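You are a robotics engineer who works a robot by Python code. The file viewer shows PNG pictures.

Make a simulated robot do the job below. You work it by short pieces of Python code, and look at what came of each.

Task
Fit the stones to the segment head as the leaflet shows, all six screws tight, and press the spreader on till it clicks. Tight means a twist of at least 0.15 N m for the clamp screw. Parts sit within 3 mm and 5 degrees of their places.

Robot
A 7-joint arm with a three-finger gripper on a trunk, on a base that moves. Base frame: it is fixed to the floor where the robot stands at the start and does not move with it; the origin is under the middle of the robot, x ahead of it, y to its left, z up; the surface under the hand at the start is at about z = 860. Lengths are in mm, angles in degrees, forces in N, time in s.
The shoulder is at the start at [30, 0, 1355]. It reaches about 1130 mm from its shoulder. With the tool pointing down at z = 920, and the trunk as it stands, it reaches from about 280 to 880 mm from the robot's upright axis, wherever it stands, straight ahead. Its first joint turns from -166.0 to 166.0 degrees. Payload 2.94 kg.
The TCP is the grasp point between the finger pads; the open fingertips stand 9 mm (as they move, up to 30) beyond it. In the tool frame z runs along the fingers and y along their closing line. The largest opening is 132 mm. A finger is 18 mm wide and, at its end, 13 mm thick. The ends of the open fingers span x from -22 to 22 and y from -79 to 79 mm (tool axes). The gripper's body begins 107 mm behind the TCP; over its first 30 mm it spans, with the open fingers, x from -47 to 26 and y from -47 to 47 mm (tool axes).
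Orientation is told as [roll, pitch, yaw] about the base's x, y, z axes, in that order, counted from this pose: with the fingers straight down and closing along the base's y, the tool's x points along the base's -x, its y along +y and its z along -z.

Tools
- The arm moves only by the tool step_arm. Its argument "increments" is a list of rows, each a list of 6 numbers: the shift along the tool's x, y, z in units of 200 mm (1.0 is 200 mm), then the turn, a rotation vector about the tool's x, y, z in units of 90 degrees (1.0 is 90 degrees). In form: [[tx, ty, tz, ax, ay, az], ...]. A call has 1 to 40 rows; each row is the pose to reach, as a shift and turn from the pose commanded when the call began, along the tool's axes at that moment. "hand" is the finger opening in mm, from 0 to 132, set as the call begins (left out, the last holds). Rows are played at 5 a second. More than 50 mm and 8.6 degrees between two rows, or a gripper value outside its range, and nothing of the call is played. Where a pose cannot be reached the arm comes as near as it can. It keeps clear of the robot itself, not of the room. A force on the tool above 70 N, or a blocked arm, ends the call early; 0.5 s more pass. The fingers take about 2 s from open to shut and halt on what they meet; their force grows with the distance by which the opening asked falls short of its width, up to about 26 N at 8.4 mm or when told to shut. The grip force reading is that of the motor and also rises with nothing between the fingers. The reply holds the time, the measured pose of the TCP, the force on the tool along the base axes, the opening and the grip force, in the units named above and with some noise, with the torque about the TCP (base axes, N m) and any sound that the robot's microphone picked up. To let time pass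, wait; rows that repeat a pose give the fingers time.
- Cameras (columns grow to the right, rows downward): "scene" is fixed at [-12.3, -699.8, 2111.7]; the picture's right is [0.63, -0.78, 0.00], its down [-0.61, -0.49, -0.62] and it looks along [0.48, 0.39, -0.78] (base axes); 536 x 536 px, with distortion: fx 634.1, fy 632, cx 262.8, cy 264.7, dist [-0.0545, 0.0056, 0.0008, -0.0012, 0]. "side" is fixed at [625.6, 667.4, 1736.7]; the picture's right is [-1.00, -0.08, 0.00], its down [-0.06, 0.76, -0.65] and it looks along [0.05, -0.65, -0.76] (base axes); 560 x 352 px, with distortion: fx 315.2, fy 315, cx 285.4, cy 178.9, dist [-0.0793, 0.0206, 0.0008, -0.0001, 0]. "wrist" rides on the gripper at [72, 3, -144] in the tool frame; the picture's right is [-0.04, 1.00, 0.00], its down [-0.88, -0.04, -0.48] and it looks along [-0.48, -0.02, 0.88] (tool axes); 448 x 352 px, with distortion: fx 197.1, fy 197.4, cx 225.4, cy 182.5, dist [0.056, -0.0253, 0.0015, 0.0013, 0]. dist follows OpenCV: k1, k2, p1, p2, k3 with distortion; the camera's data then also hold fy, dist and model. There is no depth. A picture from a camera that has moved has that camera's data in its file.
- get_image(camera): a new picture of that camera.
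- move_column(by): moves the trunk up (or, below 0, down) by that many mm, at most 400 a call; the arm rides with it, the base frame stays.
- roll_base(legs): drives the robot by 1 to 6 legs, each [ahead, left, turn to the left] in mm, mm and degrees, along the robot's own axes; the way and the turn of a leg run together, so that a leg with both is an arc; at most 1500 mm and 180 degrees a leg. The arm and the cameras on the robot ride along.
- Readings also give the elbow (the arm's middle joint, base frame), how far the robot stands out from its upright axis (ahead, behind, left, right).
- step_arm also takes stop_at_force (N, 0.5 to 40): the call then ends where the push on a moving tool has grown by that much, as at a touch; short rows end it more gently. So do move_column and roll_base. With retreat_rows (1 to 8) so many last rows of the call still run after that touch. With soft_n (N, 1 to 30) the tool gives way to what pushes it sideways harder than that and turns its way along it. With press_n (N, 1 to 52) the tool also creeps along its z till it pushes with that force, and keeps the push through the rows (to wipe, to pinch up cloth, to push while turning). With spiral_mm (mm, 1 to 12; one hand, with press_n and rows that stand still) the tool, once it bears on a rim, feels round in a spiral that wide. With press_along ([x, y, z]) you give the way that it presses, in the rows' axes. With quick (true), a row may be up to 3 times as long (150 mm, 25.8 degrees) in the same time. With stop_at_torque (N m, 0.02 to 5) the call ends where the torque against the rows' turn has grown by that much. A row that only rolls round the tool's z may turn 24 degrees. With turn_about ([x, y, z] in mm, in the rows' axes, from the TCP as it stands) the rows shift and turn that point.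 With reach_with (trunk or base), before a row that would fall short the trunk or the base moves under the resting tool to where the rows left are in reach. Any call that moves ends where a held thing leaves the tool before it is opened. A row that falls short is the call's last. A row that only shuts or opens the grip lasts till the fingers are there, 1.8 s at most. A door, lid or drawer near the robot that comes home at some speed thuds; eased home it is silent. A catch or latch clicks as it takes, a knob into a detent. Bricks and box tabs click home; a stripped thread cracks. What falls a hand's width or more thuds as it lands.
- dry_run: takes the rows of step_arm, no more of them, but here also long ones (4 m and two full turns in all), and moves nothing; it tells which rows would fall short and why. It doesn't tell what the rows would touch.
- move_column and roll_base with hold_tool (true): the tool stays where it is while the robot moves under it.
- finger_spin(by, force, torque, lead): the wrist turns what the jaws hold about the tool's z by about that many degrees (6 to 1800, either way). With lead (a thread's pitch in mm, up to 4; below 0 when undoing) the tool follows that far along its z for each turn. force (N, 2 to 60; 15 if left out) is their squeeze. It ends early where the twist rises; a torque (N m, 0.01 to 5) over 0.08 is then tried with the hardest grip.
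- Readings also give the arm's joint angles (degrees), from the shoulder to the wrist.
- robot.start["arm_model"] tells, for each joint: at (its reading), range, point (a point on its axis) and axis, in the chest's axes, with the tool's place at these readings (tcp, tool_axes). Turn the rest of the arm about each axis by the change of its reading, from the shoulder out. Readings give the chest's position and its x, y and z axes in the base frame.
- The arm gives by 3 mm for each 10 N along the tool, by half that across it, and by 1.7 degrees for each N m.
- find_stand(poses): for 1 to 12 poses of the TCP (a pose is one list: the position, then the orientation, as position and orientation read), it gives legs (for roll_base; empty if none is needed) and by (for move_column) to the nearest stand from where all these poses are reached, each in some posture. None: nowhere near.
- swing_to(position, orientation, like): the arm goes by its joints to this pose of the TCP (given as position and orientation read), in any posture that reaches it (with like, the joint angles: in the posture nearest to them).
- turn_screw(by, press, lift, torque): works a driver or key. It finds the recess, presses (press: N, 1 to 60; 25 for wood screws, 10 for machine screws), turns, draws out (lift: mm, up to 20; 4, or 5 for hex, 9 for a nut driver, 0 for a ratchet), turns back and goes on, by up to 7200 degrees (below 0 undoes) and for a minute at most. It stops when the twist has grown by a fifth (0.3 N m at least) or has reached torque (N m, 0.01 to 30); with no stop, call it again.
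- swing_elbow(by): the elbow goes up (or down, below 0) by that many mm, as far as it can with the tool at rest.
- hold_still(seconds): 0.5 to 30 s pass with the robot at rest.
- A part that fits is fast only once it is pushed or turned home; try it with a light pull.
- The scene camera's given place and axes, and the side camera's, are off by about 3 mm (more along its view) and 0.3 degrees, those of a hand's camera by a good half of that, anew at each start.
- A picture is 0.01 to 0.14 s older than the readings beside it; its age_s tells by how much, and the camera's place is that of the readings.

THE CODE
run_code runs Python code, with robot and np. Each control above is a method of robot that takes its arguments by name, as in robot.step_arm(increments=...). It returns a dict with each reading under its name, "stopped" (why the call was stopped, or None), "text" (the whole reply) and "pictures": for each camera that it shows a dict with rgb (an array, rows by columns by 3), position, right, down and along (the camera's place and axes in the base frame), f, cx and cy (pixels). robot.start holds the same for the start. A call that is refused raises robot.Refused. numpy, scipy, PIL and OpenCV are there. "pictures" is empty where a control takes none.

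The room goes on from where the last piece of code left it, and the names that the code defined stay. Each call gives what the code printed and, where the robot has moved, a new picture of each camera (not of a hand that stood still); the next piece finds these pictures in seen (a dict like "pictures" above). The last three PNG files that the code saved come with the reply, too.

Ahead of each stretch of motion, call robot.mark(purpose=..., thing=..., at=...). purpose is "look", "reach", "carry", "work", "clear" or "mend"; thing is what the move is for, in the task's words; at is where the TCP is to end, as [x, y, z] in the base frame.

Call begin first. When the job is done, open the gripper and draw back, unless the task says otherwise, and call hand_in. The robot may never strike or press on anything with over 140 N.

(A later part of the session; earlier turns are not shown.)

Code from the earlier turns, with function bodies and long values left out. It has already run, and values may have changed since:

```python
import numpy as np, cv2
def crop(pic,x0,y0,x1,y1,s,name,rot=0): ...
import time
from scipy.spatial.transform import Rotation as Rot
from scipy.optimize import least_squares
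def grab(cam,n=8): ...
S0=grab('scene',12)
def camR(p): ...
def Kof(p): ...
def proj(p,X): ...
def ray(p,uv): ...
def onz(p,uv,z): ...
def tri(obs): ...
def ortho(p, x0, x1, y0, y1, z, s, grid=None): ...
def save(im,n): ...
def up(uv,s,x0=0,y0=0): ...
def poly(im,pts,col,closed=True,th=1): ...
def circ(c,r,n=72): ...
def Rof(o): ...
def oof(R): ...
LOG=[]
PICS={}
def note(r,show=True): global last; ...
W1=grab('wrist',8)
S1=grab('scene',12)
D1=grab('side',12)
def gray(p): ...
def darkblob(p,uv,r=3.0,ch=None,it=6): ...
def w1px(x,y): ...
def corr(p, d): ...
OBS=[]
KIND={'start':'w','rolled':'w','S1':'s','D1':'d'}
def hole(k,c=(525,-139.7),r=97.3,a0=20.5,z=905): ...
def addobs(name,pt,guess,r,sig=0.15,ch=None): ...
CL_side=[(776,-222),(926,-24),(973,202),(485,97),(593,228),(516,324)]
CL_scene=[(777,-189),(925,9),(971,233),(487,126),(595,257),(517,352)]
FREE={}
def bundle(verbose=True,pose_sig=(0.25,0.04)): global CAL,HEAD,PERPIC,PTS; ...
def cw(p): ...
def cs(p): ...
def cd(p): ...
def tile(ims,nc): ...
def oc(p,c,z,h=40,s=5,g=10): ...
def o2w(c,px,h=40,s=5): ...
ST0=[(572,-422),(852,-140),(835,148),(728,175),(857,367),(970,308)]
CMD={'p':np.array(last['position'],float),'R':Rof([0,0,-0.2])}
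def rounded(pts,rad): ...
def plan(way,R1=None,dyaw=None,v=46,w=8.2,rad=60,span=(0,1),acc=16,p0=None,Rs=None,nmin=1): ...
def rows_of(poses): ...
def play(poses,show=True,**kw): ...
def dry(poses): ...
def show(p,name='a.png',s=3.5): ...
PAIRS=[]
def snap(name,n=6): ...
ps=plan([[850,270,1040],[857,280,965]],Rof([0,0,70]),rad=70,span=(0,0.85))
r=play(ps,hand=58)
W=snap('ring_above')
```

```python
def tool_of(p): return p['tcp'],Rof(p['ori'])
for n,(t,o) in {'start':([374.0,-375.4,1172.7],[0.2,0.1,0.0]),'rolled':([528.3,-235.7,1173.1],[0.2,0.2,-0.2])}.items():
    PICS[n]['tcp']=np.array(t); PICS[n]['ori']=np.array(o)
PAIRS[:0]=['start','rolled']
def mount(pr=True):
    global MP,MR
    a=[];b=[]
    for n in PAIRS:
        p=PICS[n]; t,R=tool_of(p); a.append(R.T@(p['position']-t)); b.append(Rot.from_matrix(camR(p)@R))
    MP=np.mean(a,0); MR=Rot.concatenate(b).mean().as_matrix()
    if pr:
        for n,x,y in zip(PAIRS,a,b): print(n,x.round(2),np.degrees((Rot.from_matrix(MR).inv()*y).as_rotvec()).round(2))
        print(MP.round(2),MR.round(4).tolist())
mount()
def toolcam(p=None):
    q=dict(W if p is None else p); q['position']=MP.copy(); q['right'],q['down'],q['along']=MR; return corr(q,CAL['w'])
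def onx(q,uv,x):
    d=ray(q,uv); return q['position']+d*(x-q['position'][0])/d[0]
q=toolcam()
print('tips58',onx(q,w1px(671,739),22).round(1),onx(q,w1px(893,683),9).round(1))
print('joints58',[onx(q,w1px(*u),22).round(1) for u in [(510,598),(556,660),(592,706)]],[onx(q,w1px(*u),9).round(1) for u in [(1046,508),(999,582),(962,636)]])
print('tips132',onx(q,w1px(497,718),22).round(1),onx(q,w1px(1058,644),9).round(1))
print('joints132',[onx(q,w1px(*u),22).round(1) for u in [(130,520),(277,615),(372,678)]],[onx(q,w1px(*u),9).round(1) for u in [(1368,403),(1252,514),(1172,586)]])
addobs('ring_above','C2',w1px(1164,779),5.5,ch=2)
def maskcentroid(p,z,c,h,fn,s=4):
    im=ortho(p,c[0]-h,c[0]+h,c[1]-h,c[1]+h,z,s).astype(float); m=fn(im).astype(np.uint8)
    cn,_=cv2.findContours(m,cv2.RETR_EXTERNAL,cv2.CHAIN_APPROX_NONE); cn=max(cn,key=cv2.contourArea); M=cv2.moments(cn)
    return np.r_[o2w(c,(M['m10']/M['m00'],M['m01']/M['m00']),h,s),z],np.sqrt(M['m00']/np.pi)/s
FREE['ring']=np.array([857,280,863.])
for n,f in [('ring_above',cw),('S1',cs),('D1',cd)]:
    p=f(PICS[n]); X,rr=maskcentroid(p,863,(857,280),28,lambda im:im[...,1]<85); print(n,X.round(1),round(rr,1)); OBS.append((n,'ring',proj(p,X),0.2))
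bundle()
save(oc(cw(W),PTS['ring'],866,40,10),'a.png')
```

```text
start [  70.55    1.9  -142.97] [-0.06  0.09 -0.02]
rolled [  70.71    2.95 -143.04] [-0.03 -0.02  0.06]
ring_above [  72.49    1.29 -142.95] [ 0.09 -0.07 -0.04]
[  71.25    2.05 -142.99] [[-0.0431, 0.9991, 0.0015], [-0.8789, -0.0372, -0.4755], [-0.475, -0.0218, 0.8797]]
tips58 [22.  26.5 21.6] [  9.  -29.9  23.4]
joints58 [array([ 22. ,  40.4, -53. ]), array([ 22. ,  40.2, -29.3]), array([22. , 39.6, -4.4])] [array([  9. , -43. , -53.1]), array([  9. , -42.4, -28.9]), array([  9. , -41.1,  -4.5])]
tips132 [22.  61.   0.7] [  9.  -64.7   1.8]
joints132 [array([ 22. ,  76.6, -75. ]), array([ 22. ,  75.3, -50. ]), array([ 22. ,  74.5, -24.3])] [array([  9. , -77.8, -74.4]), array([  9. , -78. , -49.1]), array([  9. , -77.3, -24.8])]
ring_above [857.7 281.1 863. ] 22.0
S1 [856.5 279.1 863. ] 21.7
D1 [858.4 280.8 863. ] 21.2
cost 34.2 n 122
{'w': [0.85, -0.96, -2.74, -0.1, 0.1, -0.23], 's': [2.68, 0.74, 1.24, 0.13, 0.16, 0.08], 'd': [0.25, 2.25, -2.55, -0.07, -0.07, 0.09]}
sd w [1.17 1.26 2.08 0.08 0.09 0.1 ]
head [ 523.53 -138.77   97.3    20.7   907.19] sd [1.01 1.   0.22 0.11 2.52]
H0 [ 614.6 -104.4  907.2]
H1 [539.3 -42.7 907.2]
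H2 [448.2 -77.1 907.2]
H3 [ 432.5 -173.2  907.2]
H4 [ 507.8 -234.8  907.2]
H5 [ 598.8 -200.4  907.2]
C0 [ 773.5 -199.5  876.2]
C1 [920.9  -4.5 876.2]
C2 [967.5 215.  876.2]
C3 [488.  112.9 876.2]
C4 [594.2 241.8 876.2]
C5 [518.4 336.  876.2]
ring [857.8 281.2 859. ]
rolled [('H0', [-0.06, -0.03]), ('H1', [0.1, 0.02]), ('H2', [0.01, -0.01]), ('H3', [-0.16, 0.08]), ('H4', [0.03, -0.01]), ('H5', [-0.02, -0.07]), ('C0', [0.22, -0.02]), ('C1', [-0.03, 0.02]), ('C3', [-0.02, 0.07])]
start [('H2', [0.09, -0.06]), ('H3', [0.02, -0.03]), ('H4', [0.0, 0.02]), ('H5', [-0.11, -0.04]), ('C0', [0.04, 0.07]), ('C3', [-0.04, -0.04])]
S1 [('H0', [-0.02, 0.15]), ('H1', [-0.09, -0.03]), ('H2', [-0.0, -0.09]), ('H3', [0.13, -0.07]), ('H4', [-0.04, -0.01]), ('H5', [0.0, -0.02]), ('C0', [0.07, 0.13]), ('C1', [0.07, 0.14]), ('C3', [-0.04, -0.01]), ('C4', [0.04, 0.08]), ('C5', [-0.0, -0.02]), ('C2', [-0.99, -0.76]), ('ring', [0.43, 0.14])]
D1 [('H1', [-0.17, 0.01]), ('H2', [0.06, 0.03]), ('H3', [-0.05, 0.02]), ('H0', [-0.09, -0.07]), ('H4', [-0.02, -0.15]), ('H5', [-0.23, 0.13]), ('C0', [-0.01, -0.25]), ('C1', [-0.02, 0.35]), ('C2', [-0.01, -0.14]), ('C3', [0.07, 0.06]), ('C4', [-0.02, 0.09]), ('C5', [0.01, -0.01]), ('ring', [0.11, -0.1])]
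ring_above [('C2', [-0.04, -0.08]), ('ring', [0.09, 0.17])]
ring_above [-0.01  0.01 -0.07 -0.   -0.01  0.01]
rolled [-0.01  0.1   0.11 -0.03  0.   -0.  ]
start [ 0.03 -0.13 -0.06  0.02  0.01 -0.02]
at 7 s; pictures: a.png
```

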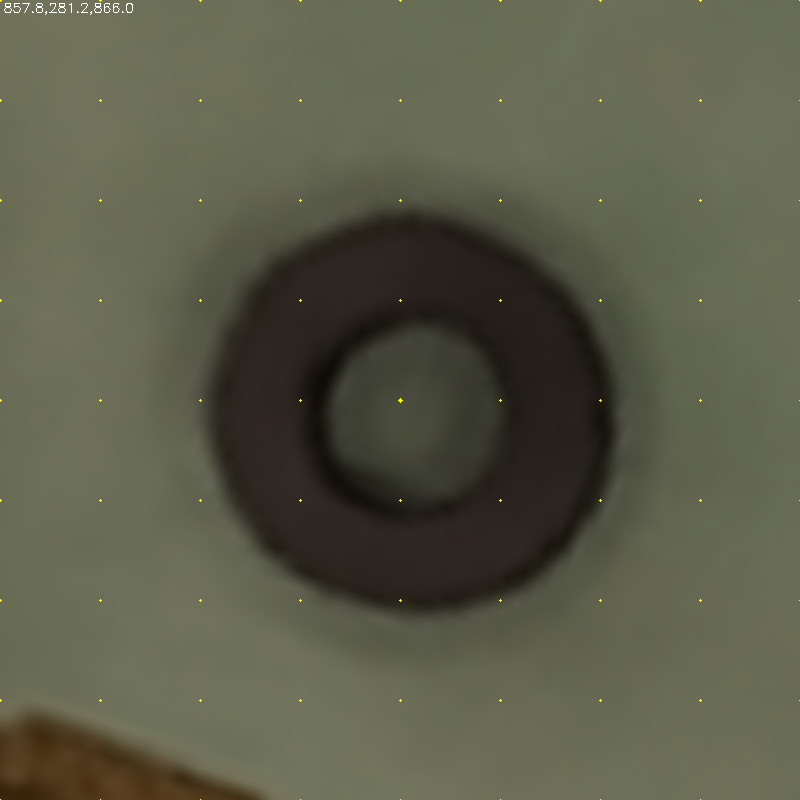

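```python
def campose(p):
    R=camR(p).T@MR; return p['position']-R@MP,R
def now(n=1):
    p=robot.get_image(camera='wrist')['pictures']['wrist']; return campose(p)
print(campose(W)[0].round(2),oof(campose(W)[1]).round(2))
CMD['p']=(campose(W)[0]+W['tcp'])/2
ps=plan([[857.7,281.1,930],[857.7,281.1,897]],Rof([0,0,70]),rad=20,v=25,acc=10)
r=play(ps); W=snap('ring_low'); print(campose(W)[0].round(2),oof(campose(W)[1]).round(2)); mount(); show(W)
D=grab('side',4); crop(D,170,200,270,300,9,'b.png')
```

```text
[853.37 280.17 968.07] [ 0.09 -0.13 69.86]
t 8.6 pos [858.6, 282.0, 896.6] ori [0.1, -0.1, 69.9] F [-1.3, 0.2, 3.2] T [0.03, 0.09, 0.02] w 58.1 g 0.1 stop None
[856.47 280.29 896.93] [ 1.600e-01 -2.000e-02  6.989e+01]
start [  70.55    1.9  -142.97] [-0.07  0.11 -0.02]
rolled [  70.71    2.95 -143.04] [-0.04 -0.01  0.06]
ring_above [  72.49    1.29 -142.95] [ 0.07 -0.05 -0.04]
ring_low [  73.39    3.33 -143.42] [ 0.04 -0.06 -0.01]
[  71.79    2.37 -143.1 ] [[-0.0431, 0.9991, 0.0013], [-0.8791, -0.0373, -0.4752], [-0.4747, -0.0216, 0.8799]]
at 9 s; pictures: scene, wrist, side, a.png, b.png
```

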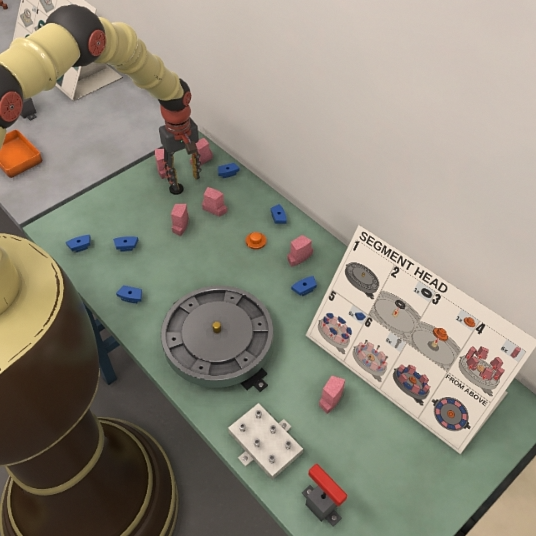

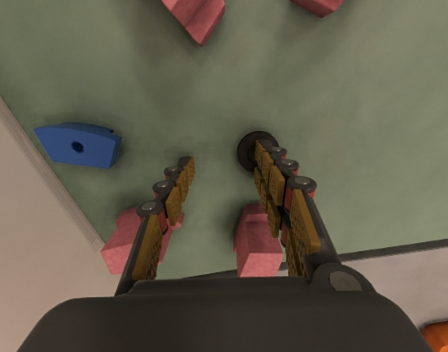

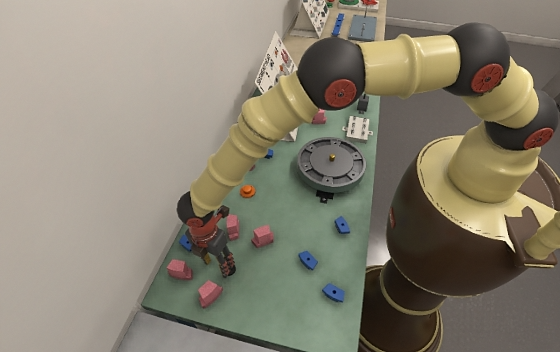

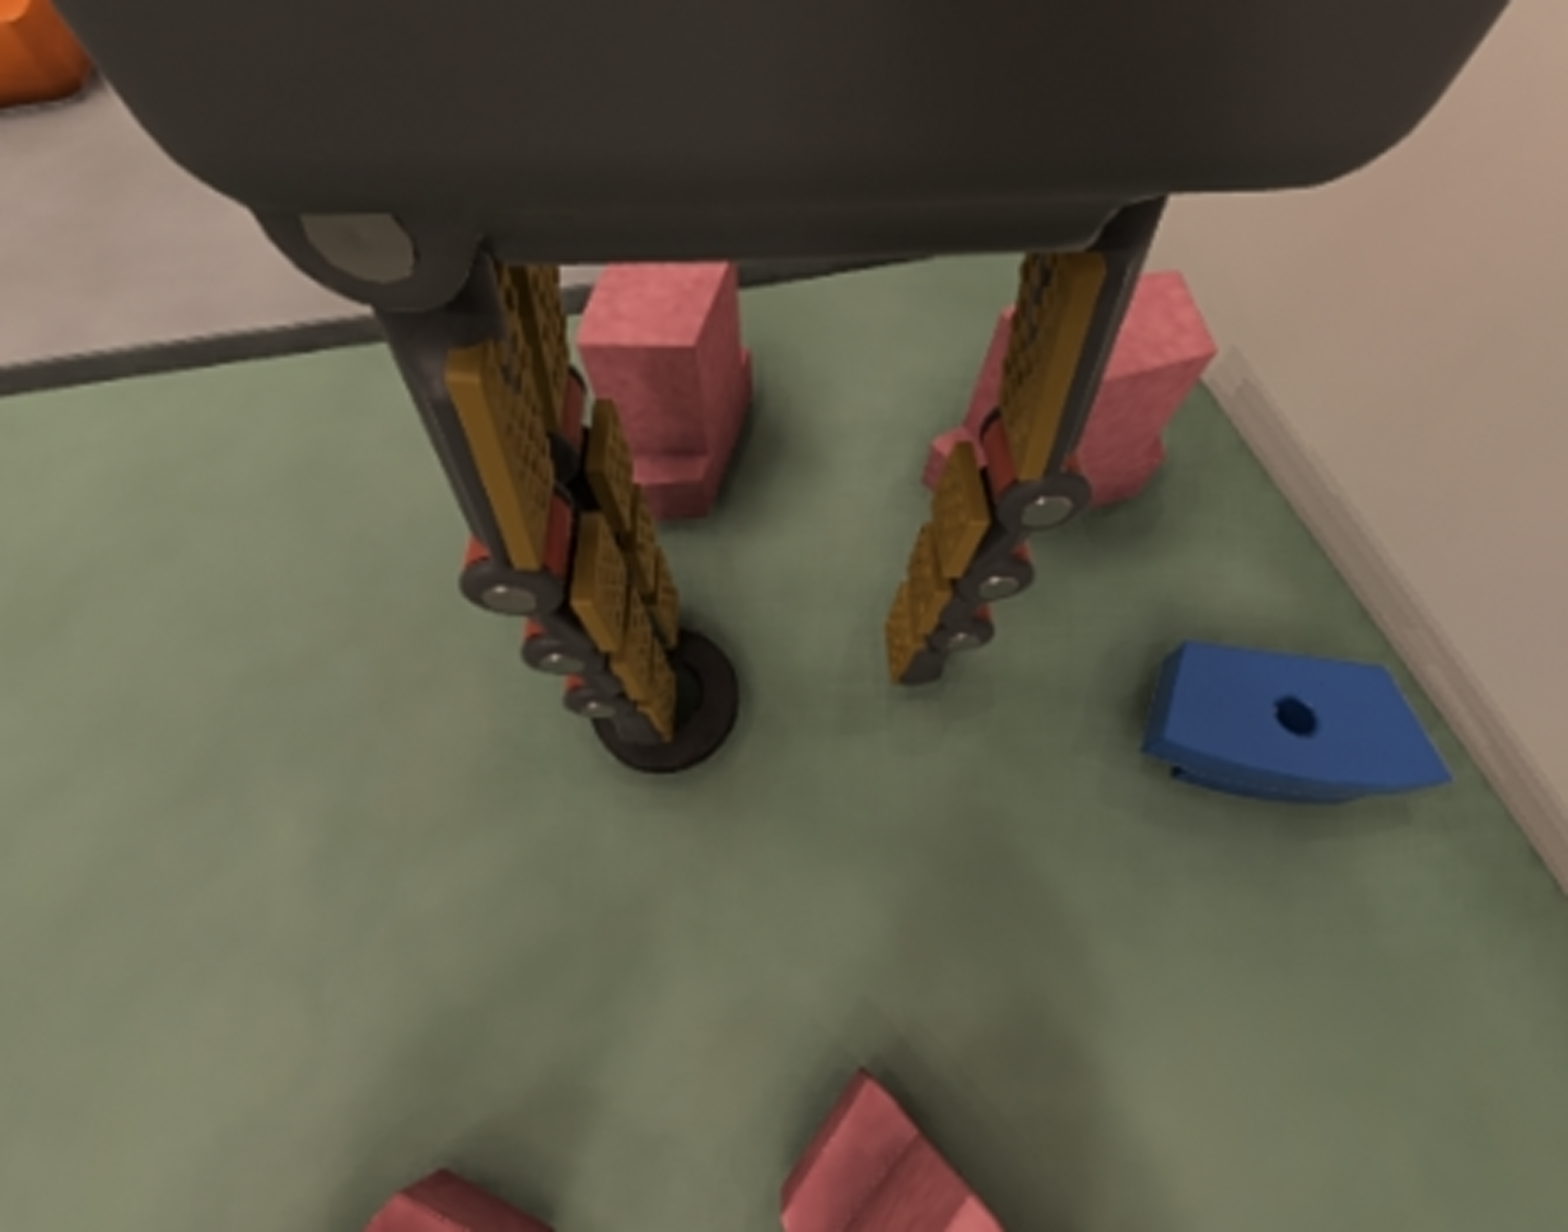

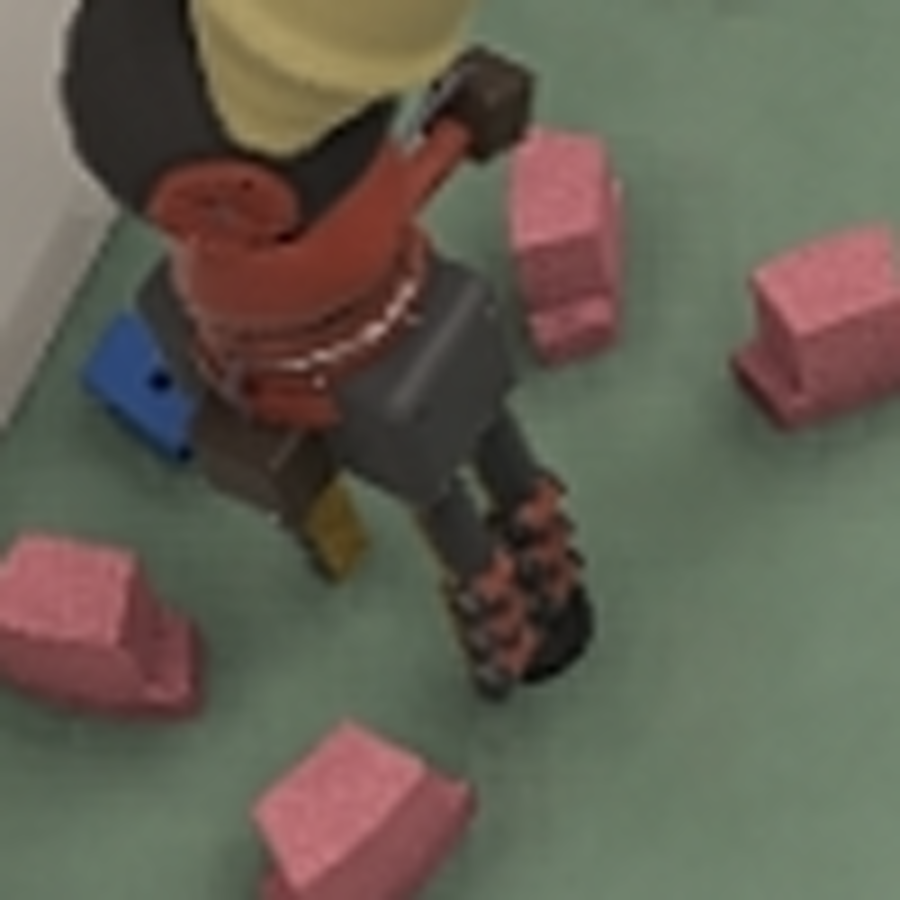

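```python
addobs('ring_low','C2',w1px(1296,716),7.5,ch=2)
bundle(False)
pts=np.array([w1px(*u) for u in [(690,633),(722,649),(738,690),(727,733),(700,760),(660,772),(620,760),(597,728)]])
for z in (863,866):
    X=onz(cw(W),pts,z)
    s=least_squares(lambda c:np.linalg.norm(X[:,:2]-c[:2],axis=1)-c[2],[830,288,20]); print(z,s.x.round(1),s.fun.round(2))
save(tile([oc(cw(W),s.x,865,50,7),oc(cs(grab('scene',6)),s.x,865,50,7)],2),'a.png')
print(PTS['ring'],PTS['C2'])
```

```text
cost 35.5 n 130
{'w': [0.41, -0.95, -2.61, -0.08, 0.08, -0.24], 's': [2.91, 0.76, 0.15, 0.11, 0.17, 0.08], 'd': [0.17, 2.49, -2.9, -0.07, -0.08, 0.1]}
sd w [1.13 1.25 2.07 0.08 0.09 0.1 ]
head [ 523.54 -139.22   97.4    20.7   906.49] sd [1.01 0.95 0.21 0.11 2.47]
863 [825.8 283.1  19.9] [-0.05  0.45 -0.33 -0.25  0.04  0.31  0.18 -0.35]
866 [825.8 281.9  19.5] [-0.05  0.44 -0.33 -0.25  0.04  0.31  0.18 -0.34]
[858.07763559 281.16559452 858.11450474] [967.98850659 214.8246726  875.32676576]
at 9 s; pictures: a.png
```

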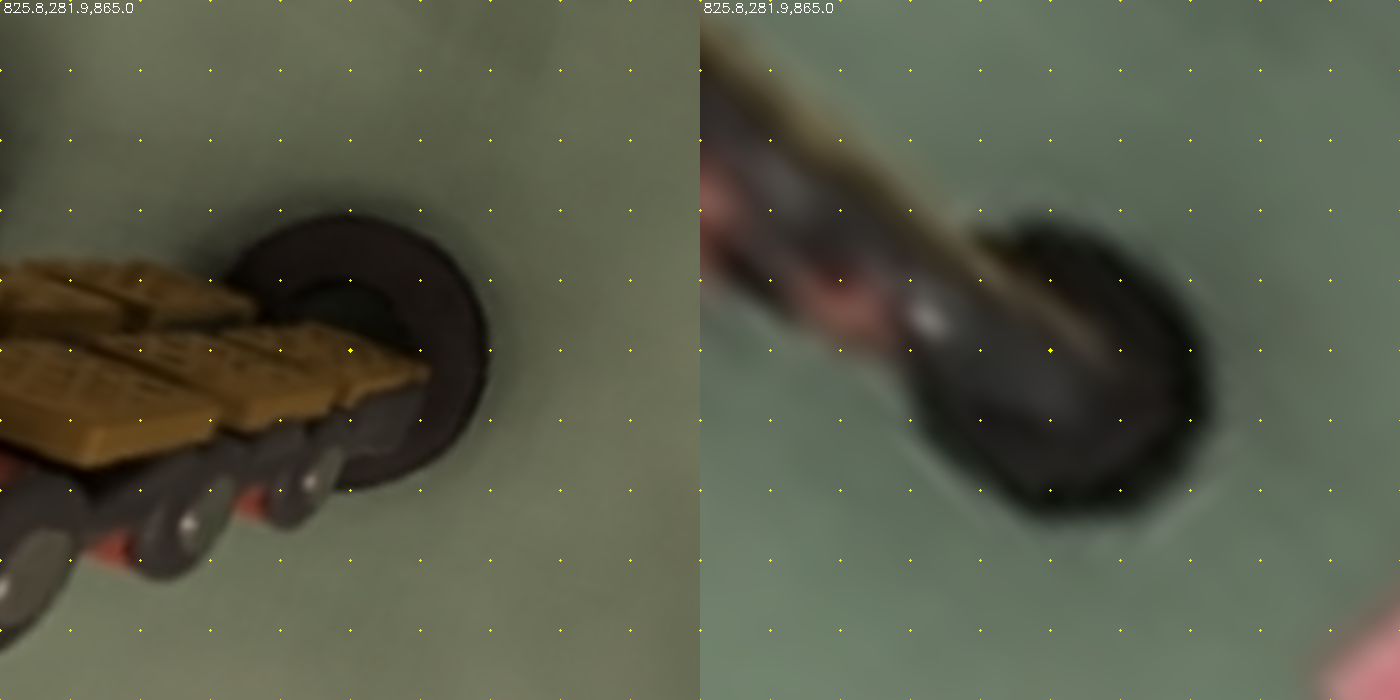

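```python
robot.mark(purpose='mend',thing='seal ring',at=[826,283,892])
ps=plan([[857.7,281.1,909],[825.8,283.0,909],[825.8,283.0,900]],Rof([0,0,70]),rad=9,v=14,acc=7)
r=play(ps); W=snap('ring_low2'); print(campose(W)[0].round(2),oof(campose(W)[1]).round(2)); mount(); 
X,rr=maskcentroid(cw(W),862,(826,283),23,lambda im:im[...,1]<50); print(X,rr)
save(oc(cw(W),(826,283),863,50,9),'a.png')
```

```text
t 10.1 pos [826.7, 284.0, 898.4] ori [0.1, -0.1, 69.9] F [0.0, 0.0, 0.8] T [0.02, 0.02, 0.01] w 57.8 g 0.2 stop None
[827.24 281.88 899.22] [ 4.000e-02 -1.000e-01  6.993e+01]
start [  70.55    1.9  -142.97] [-0.06  0.11 -0.02]
rolled [  70.71    2.95 -143.04] [-0.03 -0.    0.06]
ring_above [  72.49    1.29 -142.95] [ 0.08 -0.05 -0.04]
ring_low [  73.39    3.33 -143.42] [ 0.06 -0.06 -0.02]
ring_low2 [  73.58    1.24 -143.93] [-0.05 -0.    0.02]
[  72.15    2.14 -143.26] [[-0.043, 0.9991, 0.0014], [-0.8791, -0.0372, -0.4752], [-0.4747, -0.0217, 0.8799]]
[810.72157249 286.00630591 862.        ] 13.380559173459046
at 10 s; pictures: scene, wrist, side, a.png
```

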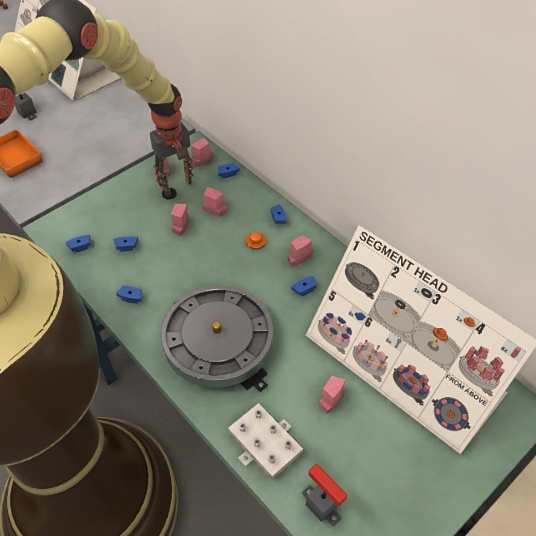

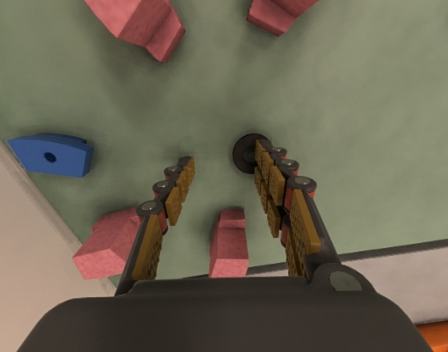

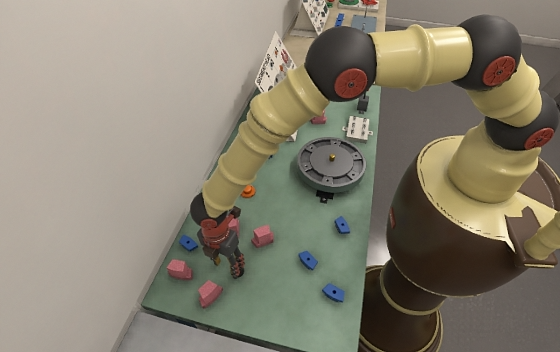

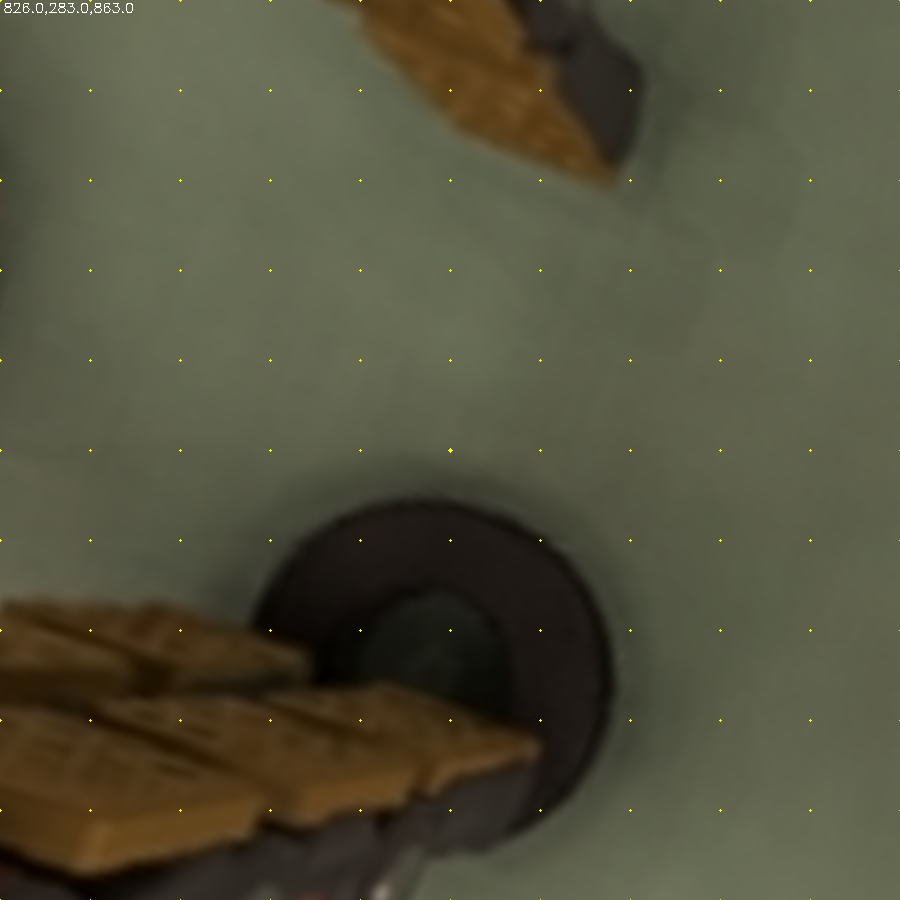

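```python
print([ (p.round(1).tolist()) for p,R in ps])
def ringfit(p,c,z=863,rad=(16,24)):
    # dark-to-green outer edge along rays
    c=np.array(c[:2],float)
    f=p['f32']
    for it in range(3):
        E=[]
        for a in np.linspace(0,2*np.pi,72,endpoint=False):
            rs=np.arange(rad[0],rad[1]+2,0.1); X=np.c_[c[0]+rs*np.cos(a),c[1]+rs*np.sin(a),np.full(len(rs),z)]
            uv=proj(p,X).astype(np.float32); v=cv2.remap(f,uv[None,:,0],uv[None,:,1],cv2.INTER_LINEAR)[0]
            if not(v[-1,1]>v[-1,0]-2 and v[-1,1]>v[-1,2]+5 and v[0,1]<0.65*v[-1,1] and v[0,0]<v[0,2]*1.8): continue
            g=np.gradient(cv2.GaussianBlur(v[:,1:2],(1,15),0)[:,0]); E.append(X[np.argmax(g),:2])
        E=np.array(E); s=least_squares(lambda q:np.linalg.norm(E-q[:2],axis=1)-q[2],[*c,20],loss='cauchy',f_scale=0.3); c=s.x[:2]
    return s.x.round(2),len(E)
print(ringfit(cw(W),(800.5,285)))
robot.mark(purpose='mend',thing='seal ring',at=[826,283,922])
r=play(plan([[825.8,283.0,922]],v=14,acc=7)); W=snap('ring_up'); print(campose(W)[0].round(2),oof(campose(W)[1]).round(2))
save(oc(cw(W),(800,285),863,60,8),'a.png')
print(ringfit(cw(W),(800.5,285)))
```

```text
[[857.7, 281.1, 899.7], [855.0, 281.3, 907.2], [843.2, 282.0, 909.0], [831.0, 282.7, 908.5], [825.9, 283.0, 902.7], [825.8, 283.0, 900.0]]
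(array([800.73, 285.32,  20.32]), 49)
t 11.2 pos [828.0, 284.7, 920.7] ori [0.0, -0.2, 69.9] F [0.3, -0.9, 0.5] T [-0.01, 0.04, -0.04] w 57.8 g 0.0 stop None
[828.12 282.64 920.93] [4.000e-02 0.000e+00 6.988e+01]
(array([801.35, 286.07,  20.68]), 56)
at 11 s; pictures: scene, wrist, side, a.png
```

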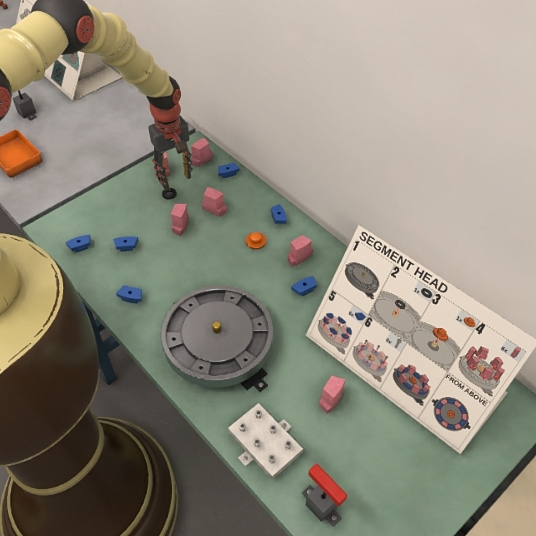

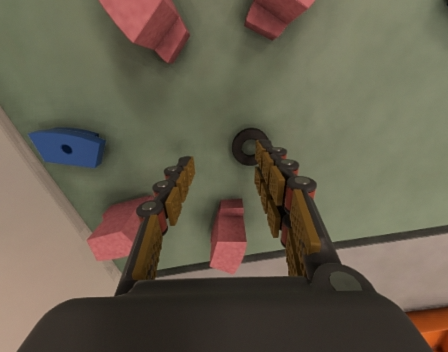

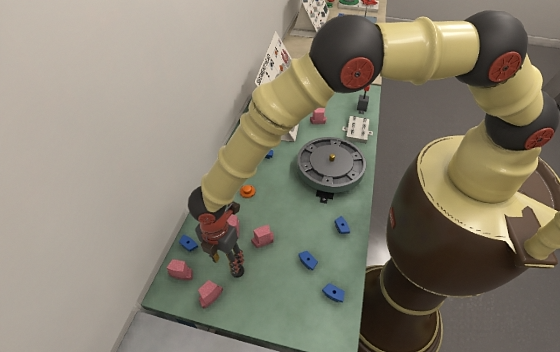

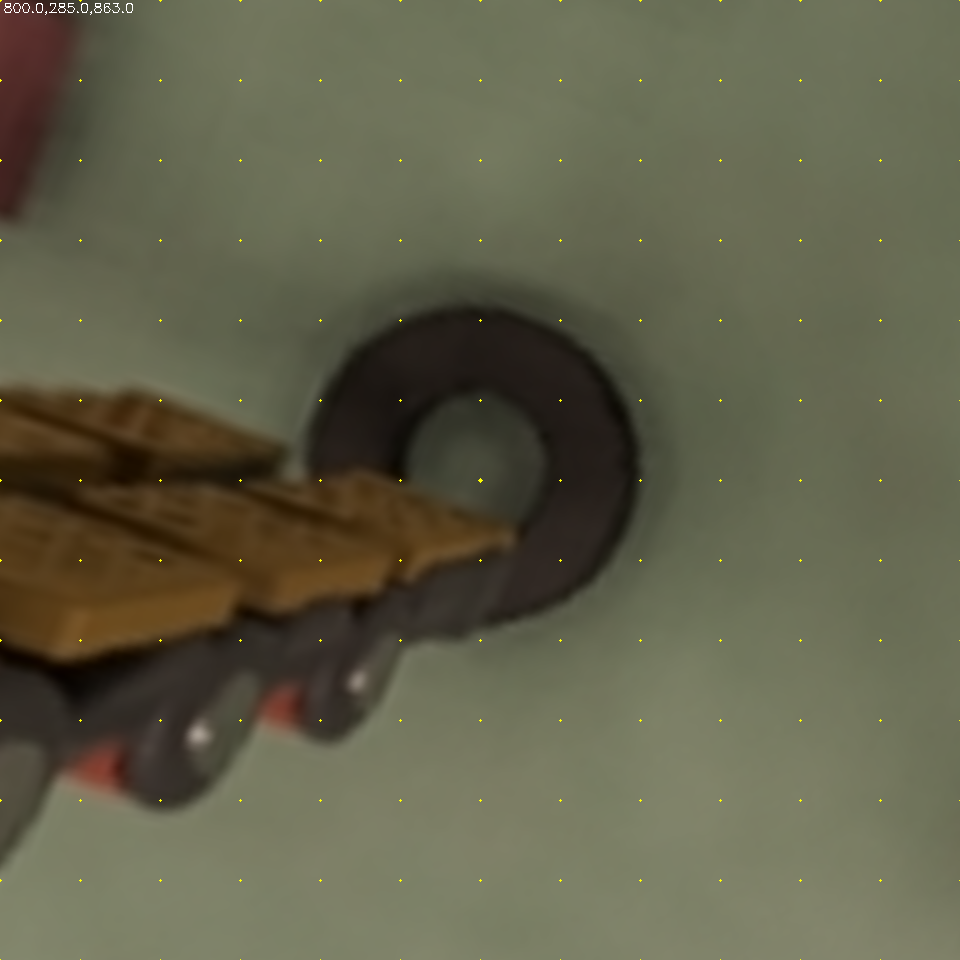

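```python
for i in range(4):
    time.sleep(0.3)
    p=grab('wrist',3); print(p['position'],p['along'],p['age_s'],ringfit(cw(p),(801,285.5)))
for l in LOG: print(l['clock'],l['position'],l['joint angles'],l['chest position'],l['chest axes'][2],l['robot x, y, heading'])
```

```text
[ 801.4  215.6 1064.2] [ 0.183   0.4385 -0.8799] 0.132 (array([801.36, 286.05,  20.66]), 56)
[ 801.4  215.6 1064.2] [ 0.183   0.4385 -0.8799] 0.132 (array([801.42, 286.03,  20.63]), 56)
[ 801.4  215.6 1064.2] [ 0.183   0.4385 -0.8799] 0.132 (array([801.36, 286.08,  20.68]), 56)
[ 801.4  215.6 1064.2] [ 0.183   0.4385 -0.8799] 0.132 (array([801.33, 286.08,  20.69]), 56)
2.4 [528.3, -235.7, 1173.1] [47.5, 6.4, 33.0, 98.6, 0.0, 41.9, -47.6] [159.3, 138.5, 1354.5] [0.0035, -0.0014, 1.0] [154.0, 139.1, -0.1]
7.0 [853.3, 281.7, 968.2] [-11.9, 44.3, 30.2, 66.2, 0.2, 38.9, -58.3] [162.9, 145.2, 1353.8] [0.0061, 0.0021, 1.0] [153.8, 139.0, -0.1]
8.6 [858.6, 282.0, 896.6] [-11.9, 52.3, 30.3, 61.1, 0.2, 36.0, -58.3] [162.9, 145.1, 1353.8] [0.0061, 0.002, 1.0] [153.8, 139.0, -0.1]
10.1 [826.7, 284.0, 898.4] [-12.6, 48.0, 33.2, 66.2, 0.2, 32.3, -57.6] [163.3, 145.4, 1353.7] [0.0064, 0.0022, 1.0] [153.8, 139.0, -0.1]
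11.2 [828.0, 284.7, 920.7] [-12.6, 45.6, 33.0, 67.6, 0.2, 33.4, -57.6] [162.7, 145.3, 1353.8] [0.006, 0.0021, 1.0] [153.8, 139.0, -0.1]
at 11 s; pictures: none, as the robot has not moved
```

```python
for n in ['ring_low2','ring_up']:
    addobs(n,'C2',proj(cw(PICS[n]),PTS['C2']),7,ch=2)
for n in ['ring_above','ring_low','ring_low2','ring_up']:
    o=[o for o in OBS if o[0]==n and o[1]=='C2'][0]; print(n,onz(cw(PICS[n]),o[2],PTS['C2'][2]).round(2))
robot.mark(purpose='reach',thing='seal ring',at=[801,286,892])
ps=plan([[800.6,285.6,921],[800.6,285.6,901.5]],rad=14,v=14,acc=7); ps.append(ps[-1])
r=play(ps); W=snap('ring_low3'); print(campose(W)[0].round(2),oof(campose(W)[1]).round(2)); mount()
save(oc(cw(W),(801,286),863,50,9),'a.png')
print(ringfit(cw(W),(801,286)))
```

```text
ring_above [968.4  214.92 875.33]
ring_low [967.55 214.86 875.33]
ring_low2 [969.04 214.62 875.33]
ring_up [970.63 214.43 875.33]
t 12.9 pos [801.9, 285.7, 900.6] ori [0.1, -0.1, 69.9] F [-0.6, -0.4, 0.1] T [-0.01, 0.0, 0.01] w 57.8 g 0.1 stop None
[800.83 286.5  899.4 ] [ 1.900e-01 -6.000e-02  6.989e+01]
start [  70.55    1.9  -142.97] [-0.08  0.15 -0.02]
rolled [  70.71    2.95 -143.04] [-0.05  0.03  0.06]
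ring_above [  72.49    1.29 -142.95] [ 0.06 -0.01 -0.04]
ring_low [  73.39    3.33 -143.42] [ 0.04 -0.02 -0.01]
ring_low2 [  73.58    1.24 -143.93] [-0.06  0.03  0.03]
ring_up [  73.53    1.23 -143.76] [ 0.03 -0.17 -0.01]
ring_low3 [  71.65    3.22 -142.12] [ 0.07 -0.01 -0.01]
[  72.27    2.17 -143.17] [[-0.0431, 0.9991, 0.0012], [-0.8794, -0.0374, -0.4747], [-0.4742, -0.0215, 0.8802]]
(array([800.03, 286.38,  20.51]), 71)
at 13 s; pictures: scene, wrist, side, a.png
```

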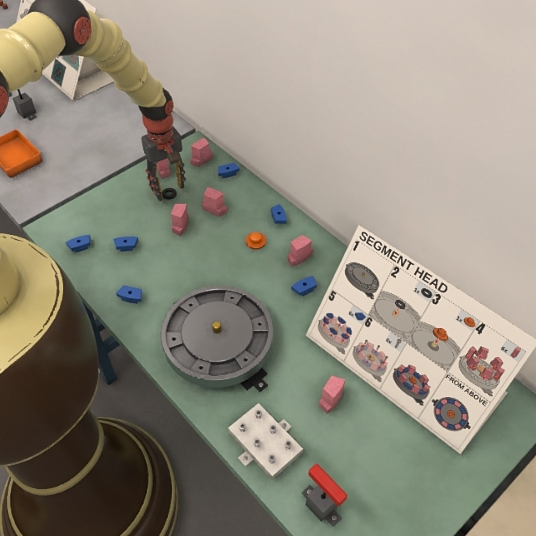

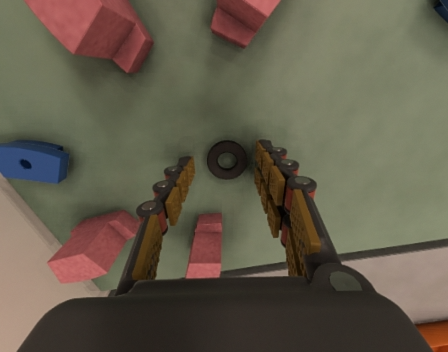

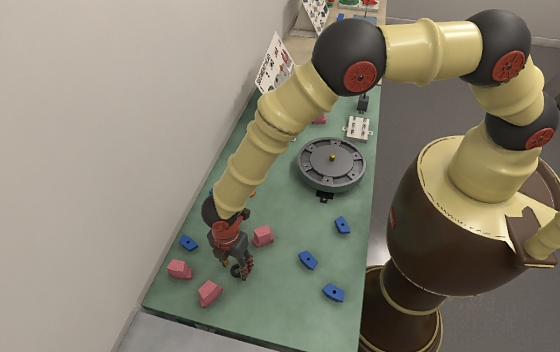

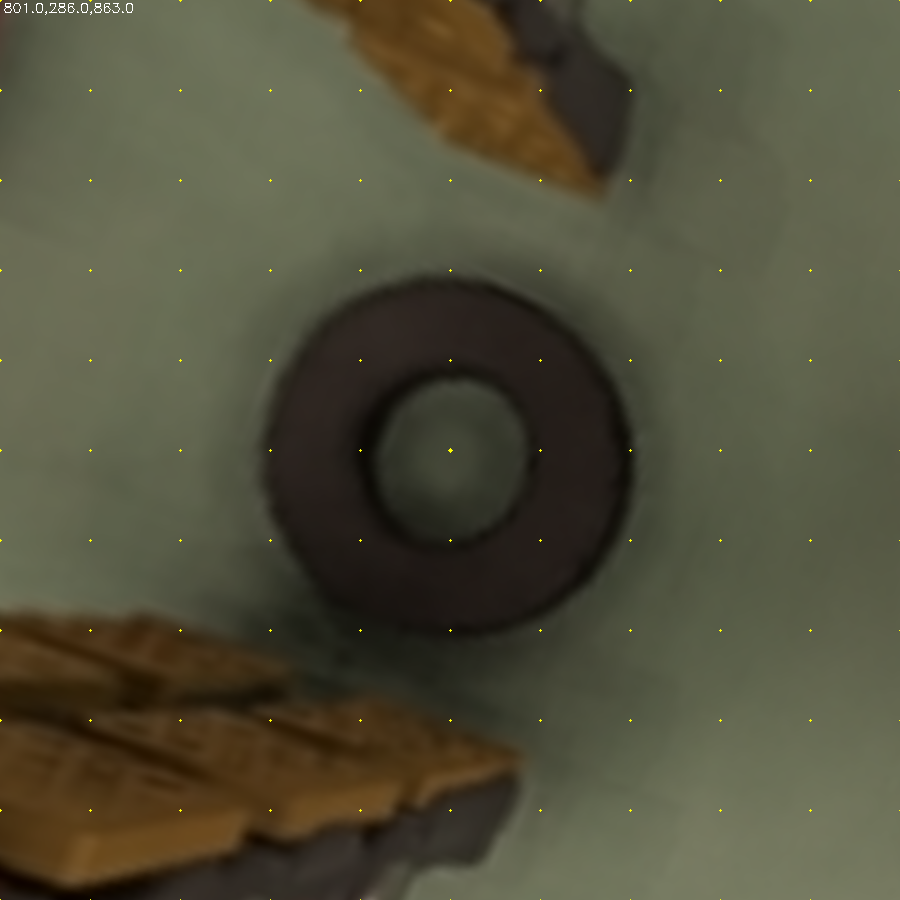

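```python
def line(to,step,R=None):
    to=np.array(to,float); n=max(1,int(np.ceil(np.linalg.norm(to-CMD['p'])/step)))
    return [(CMD['p']+(to-CMD['p'])*(i+1)/n,CMD['R'] if R is None else R) for i in range(n)]
p0=CMD['p'].copy()
r=play(line([800.2,286.0,886],1.3),stop_at_force=2.5); print(r['text']); print(now()[0])
```

```text
t 15.6 pos [802.0, 286.6, 889.0] ori [0.0, -0.1, 69.9] F [0.0, 0.4, -0.2] T [0.0, -0.03, 0.01] w 57.8 g 0.1 stop stopped in row 11: the force on the tool changed by as much as was asked; the commanded pose now lies on the row's line, as far along as the tool got
clock: 15.6
position: [802.0, 286.6, 889.0]
orientation: [0.0, -0.1, 69.9]
wrist_force: [0.0, 0.4, -0.2]
torque: [0.0, -0.03, 0.01]
gripper_width: 57.8
grasp_force: 0.1
joint angles: [-13.3, 46.2, 35.3, 69.1, 0.2, 29.1, -56.9]
elbow: [561.4, 228.9, 1500.8]
joints allow a turn about the tool's z of: [230.0, -110.0]
trunk travel left (down, up): [-419.0, 121.0]
robot x, y, heading: [153.8, 139.0, -0.1]
stands out: [707.0, 295.0, 278.0, 270.0]
chest position: [162.8, 145.4, 1353.7]
chest axes: [[1.0, -0.0035, -0.0061], [0.0035, 1.0, -0.0023], [0.0061, 0.0022, 1.0]]
stopped in row 11: the force on the tool changed by as much as was asked; the commanded pose now lies on the row's line, as far along as the tool got
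[802.04934068 286.20340137 889.30197736]
at 16 s; pictures: scene, wrist, side
```

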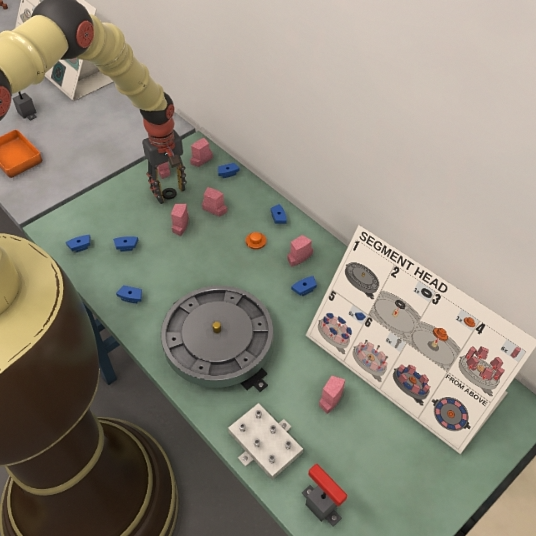

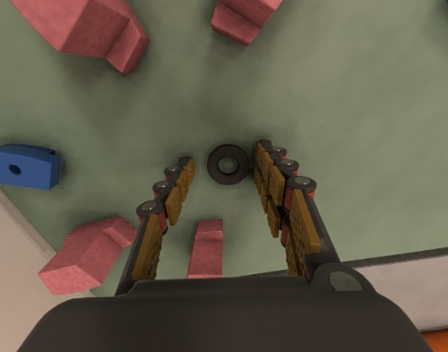

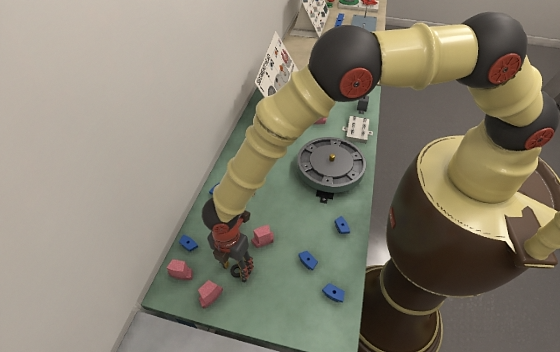

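```python
def est():
    a,R=now(); return (a+np.array(last['position']))/2
CMD['p'][2]=est()[2]
robot.mark(purpose='reach',thing='seal ring',at=[800,286,890])
r=play([(CMD['p']+[-0.6,0,0.8],CMD['R'])]*4,hand=33); print(r['text'].split('joint')[0])
W=snap('ring_grip'); show(W)
```

```text
t 17.0 pos [801.8, 286.9, 889.6] ori [0.1, -0.1, 69.9] F [1.5, 0.7, 1.9] T [0.05, -0.03, 0.01] w 39.2 g 15.3 stop None
clock: 17.0
position: [801.8, 286.9, 889.6]
orientation: [0.1, -0.1, 69.9]
wrist_force: [1.5, 0.7, 1.9]
mean force: [0.37, 0.02, 0.77]
torque: [0.05, -0.03, 0.01]
gripper_width: 39.2
grasp_force: 15.3
at 17 s; pictures: scene, wrist, side, a.png
```

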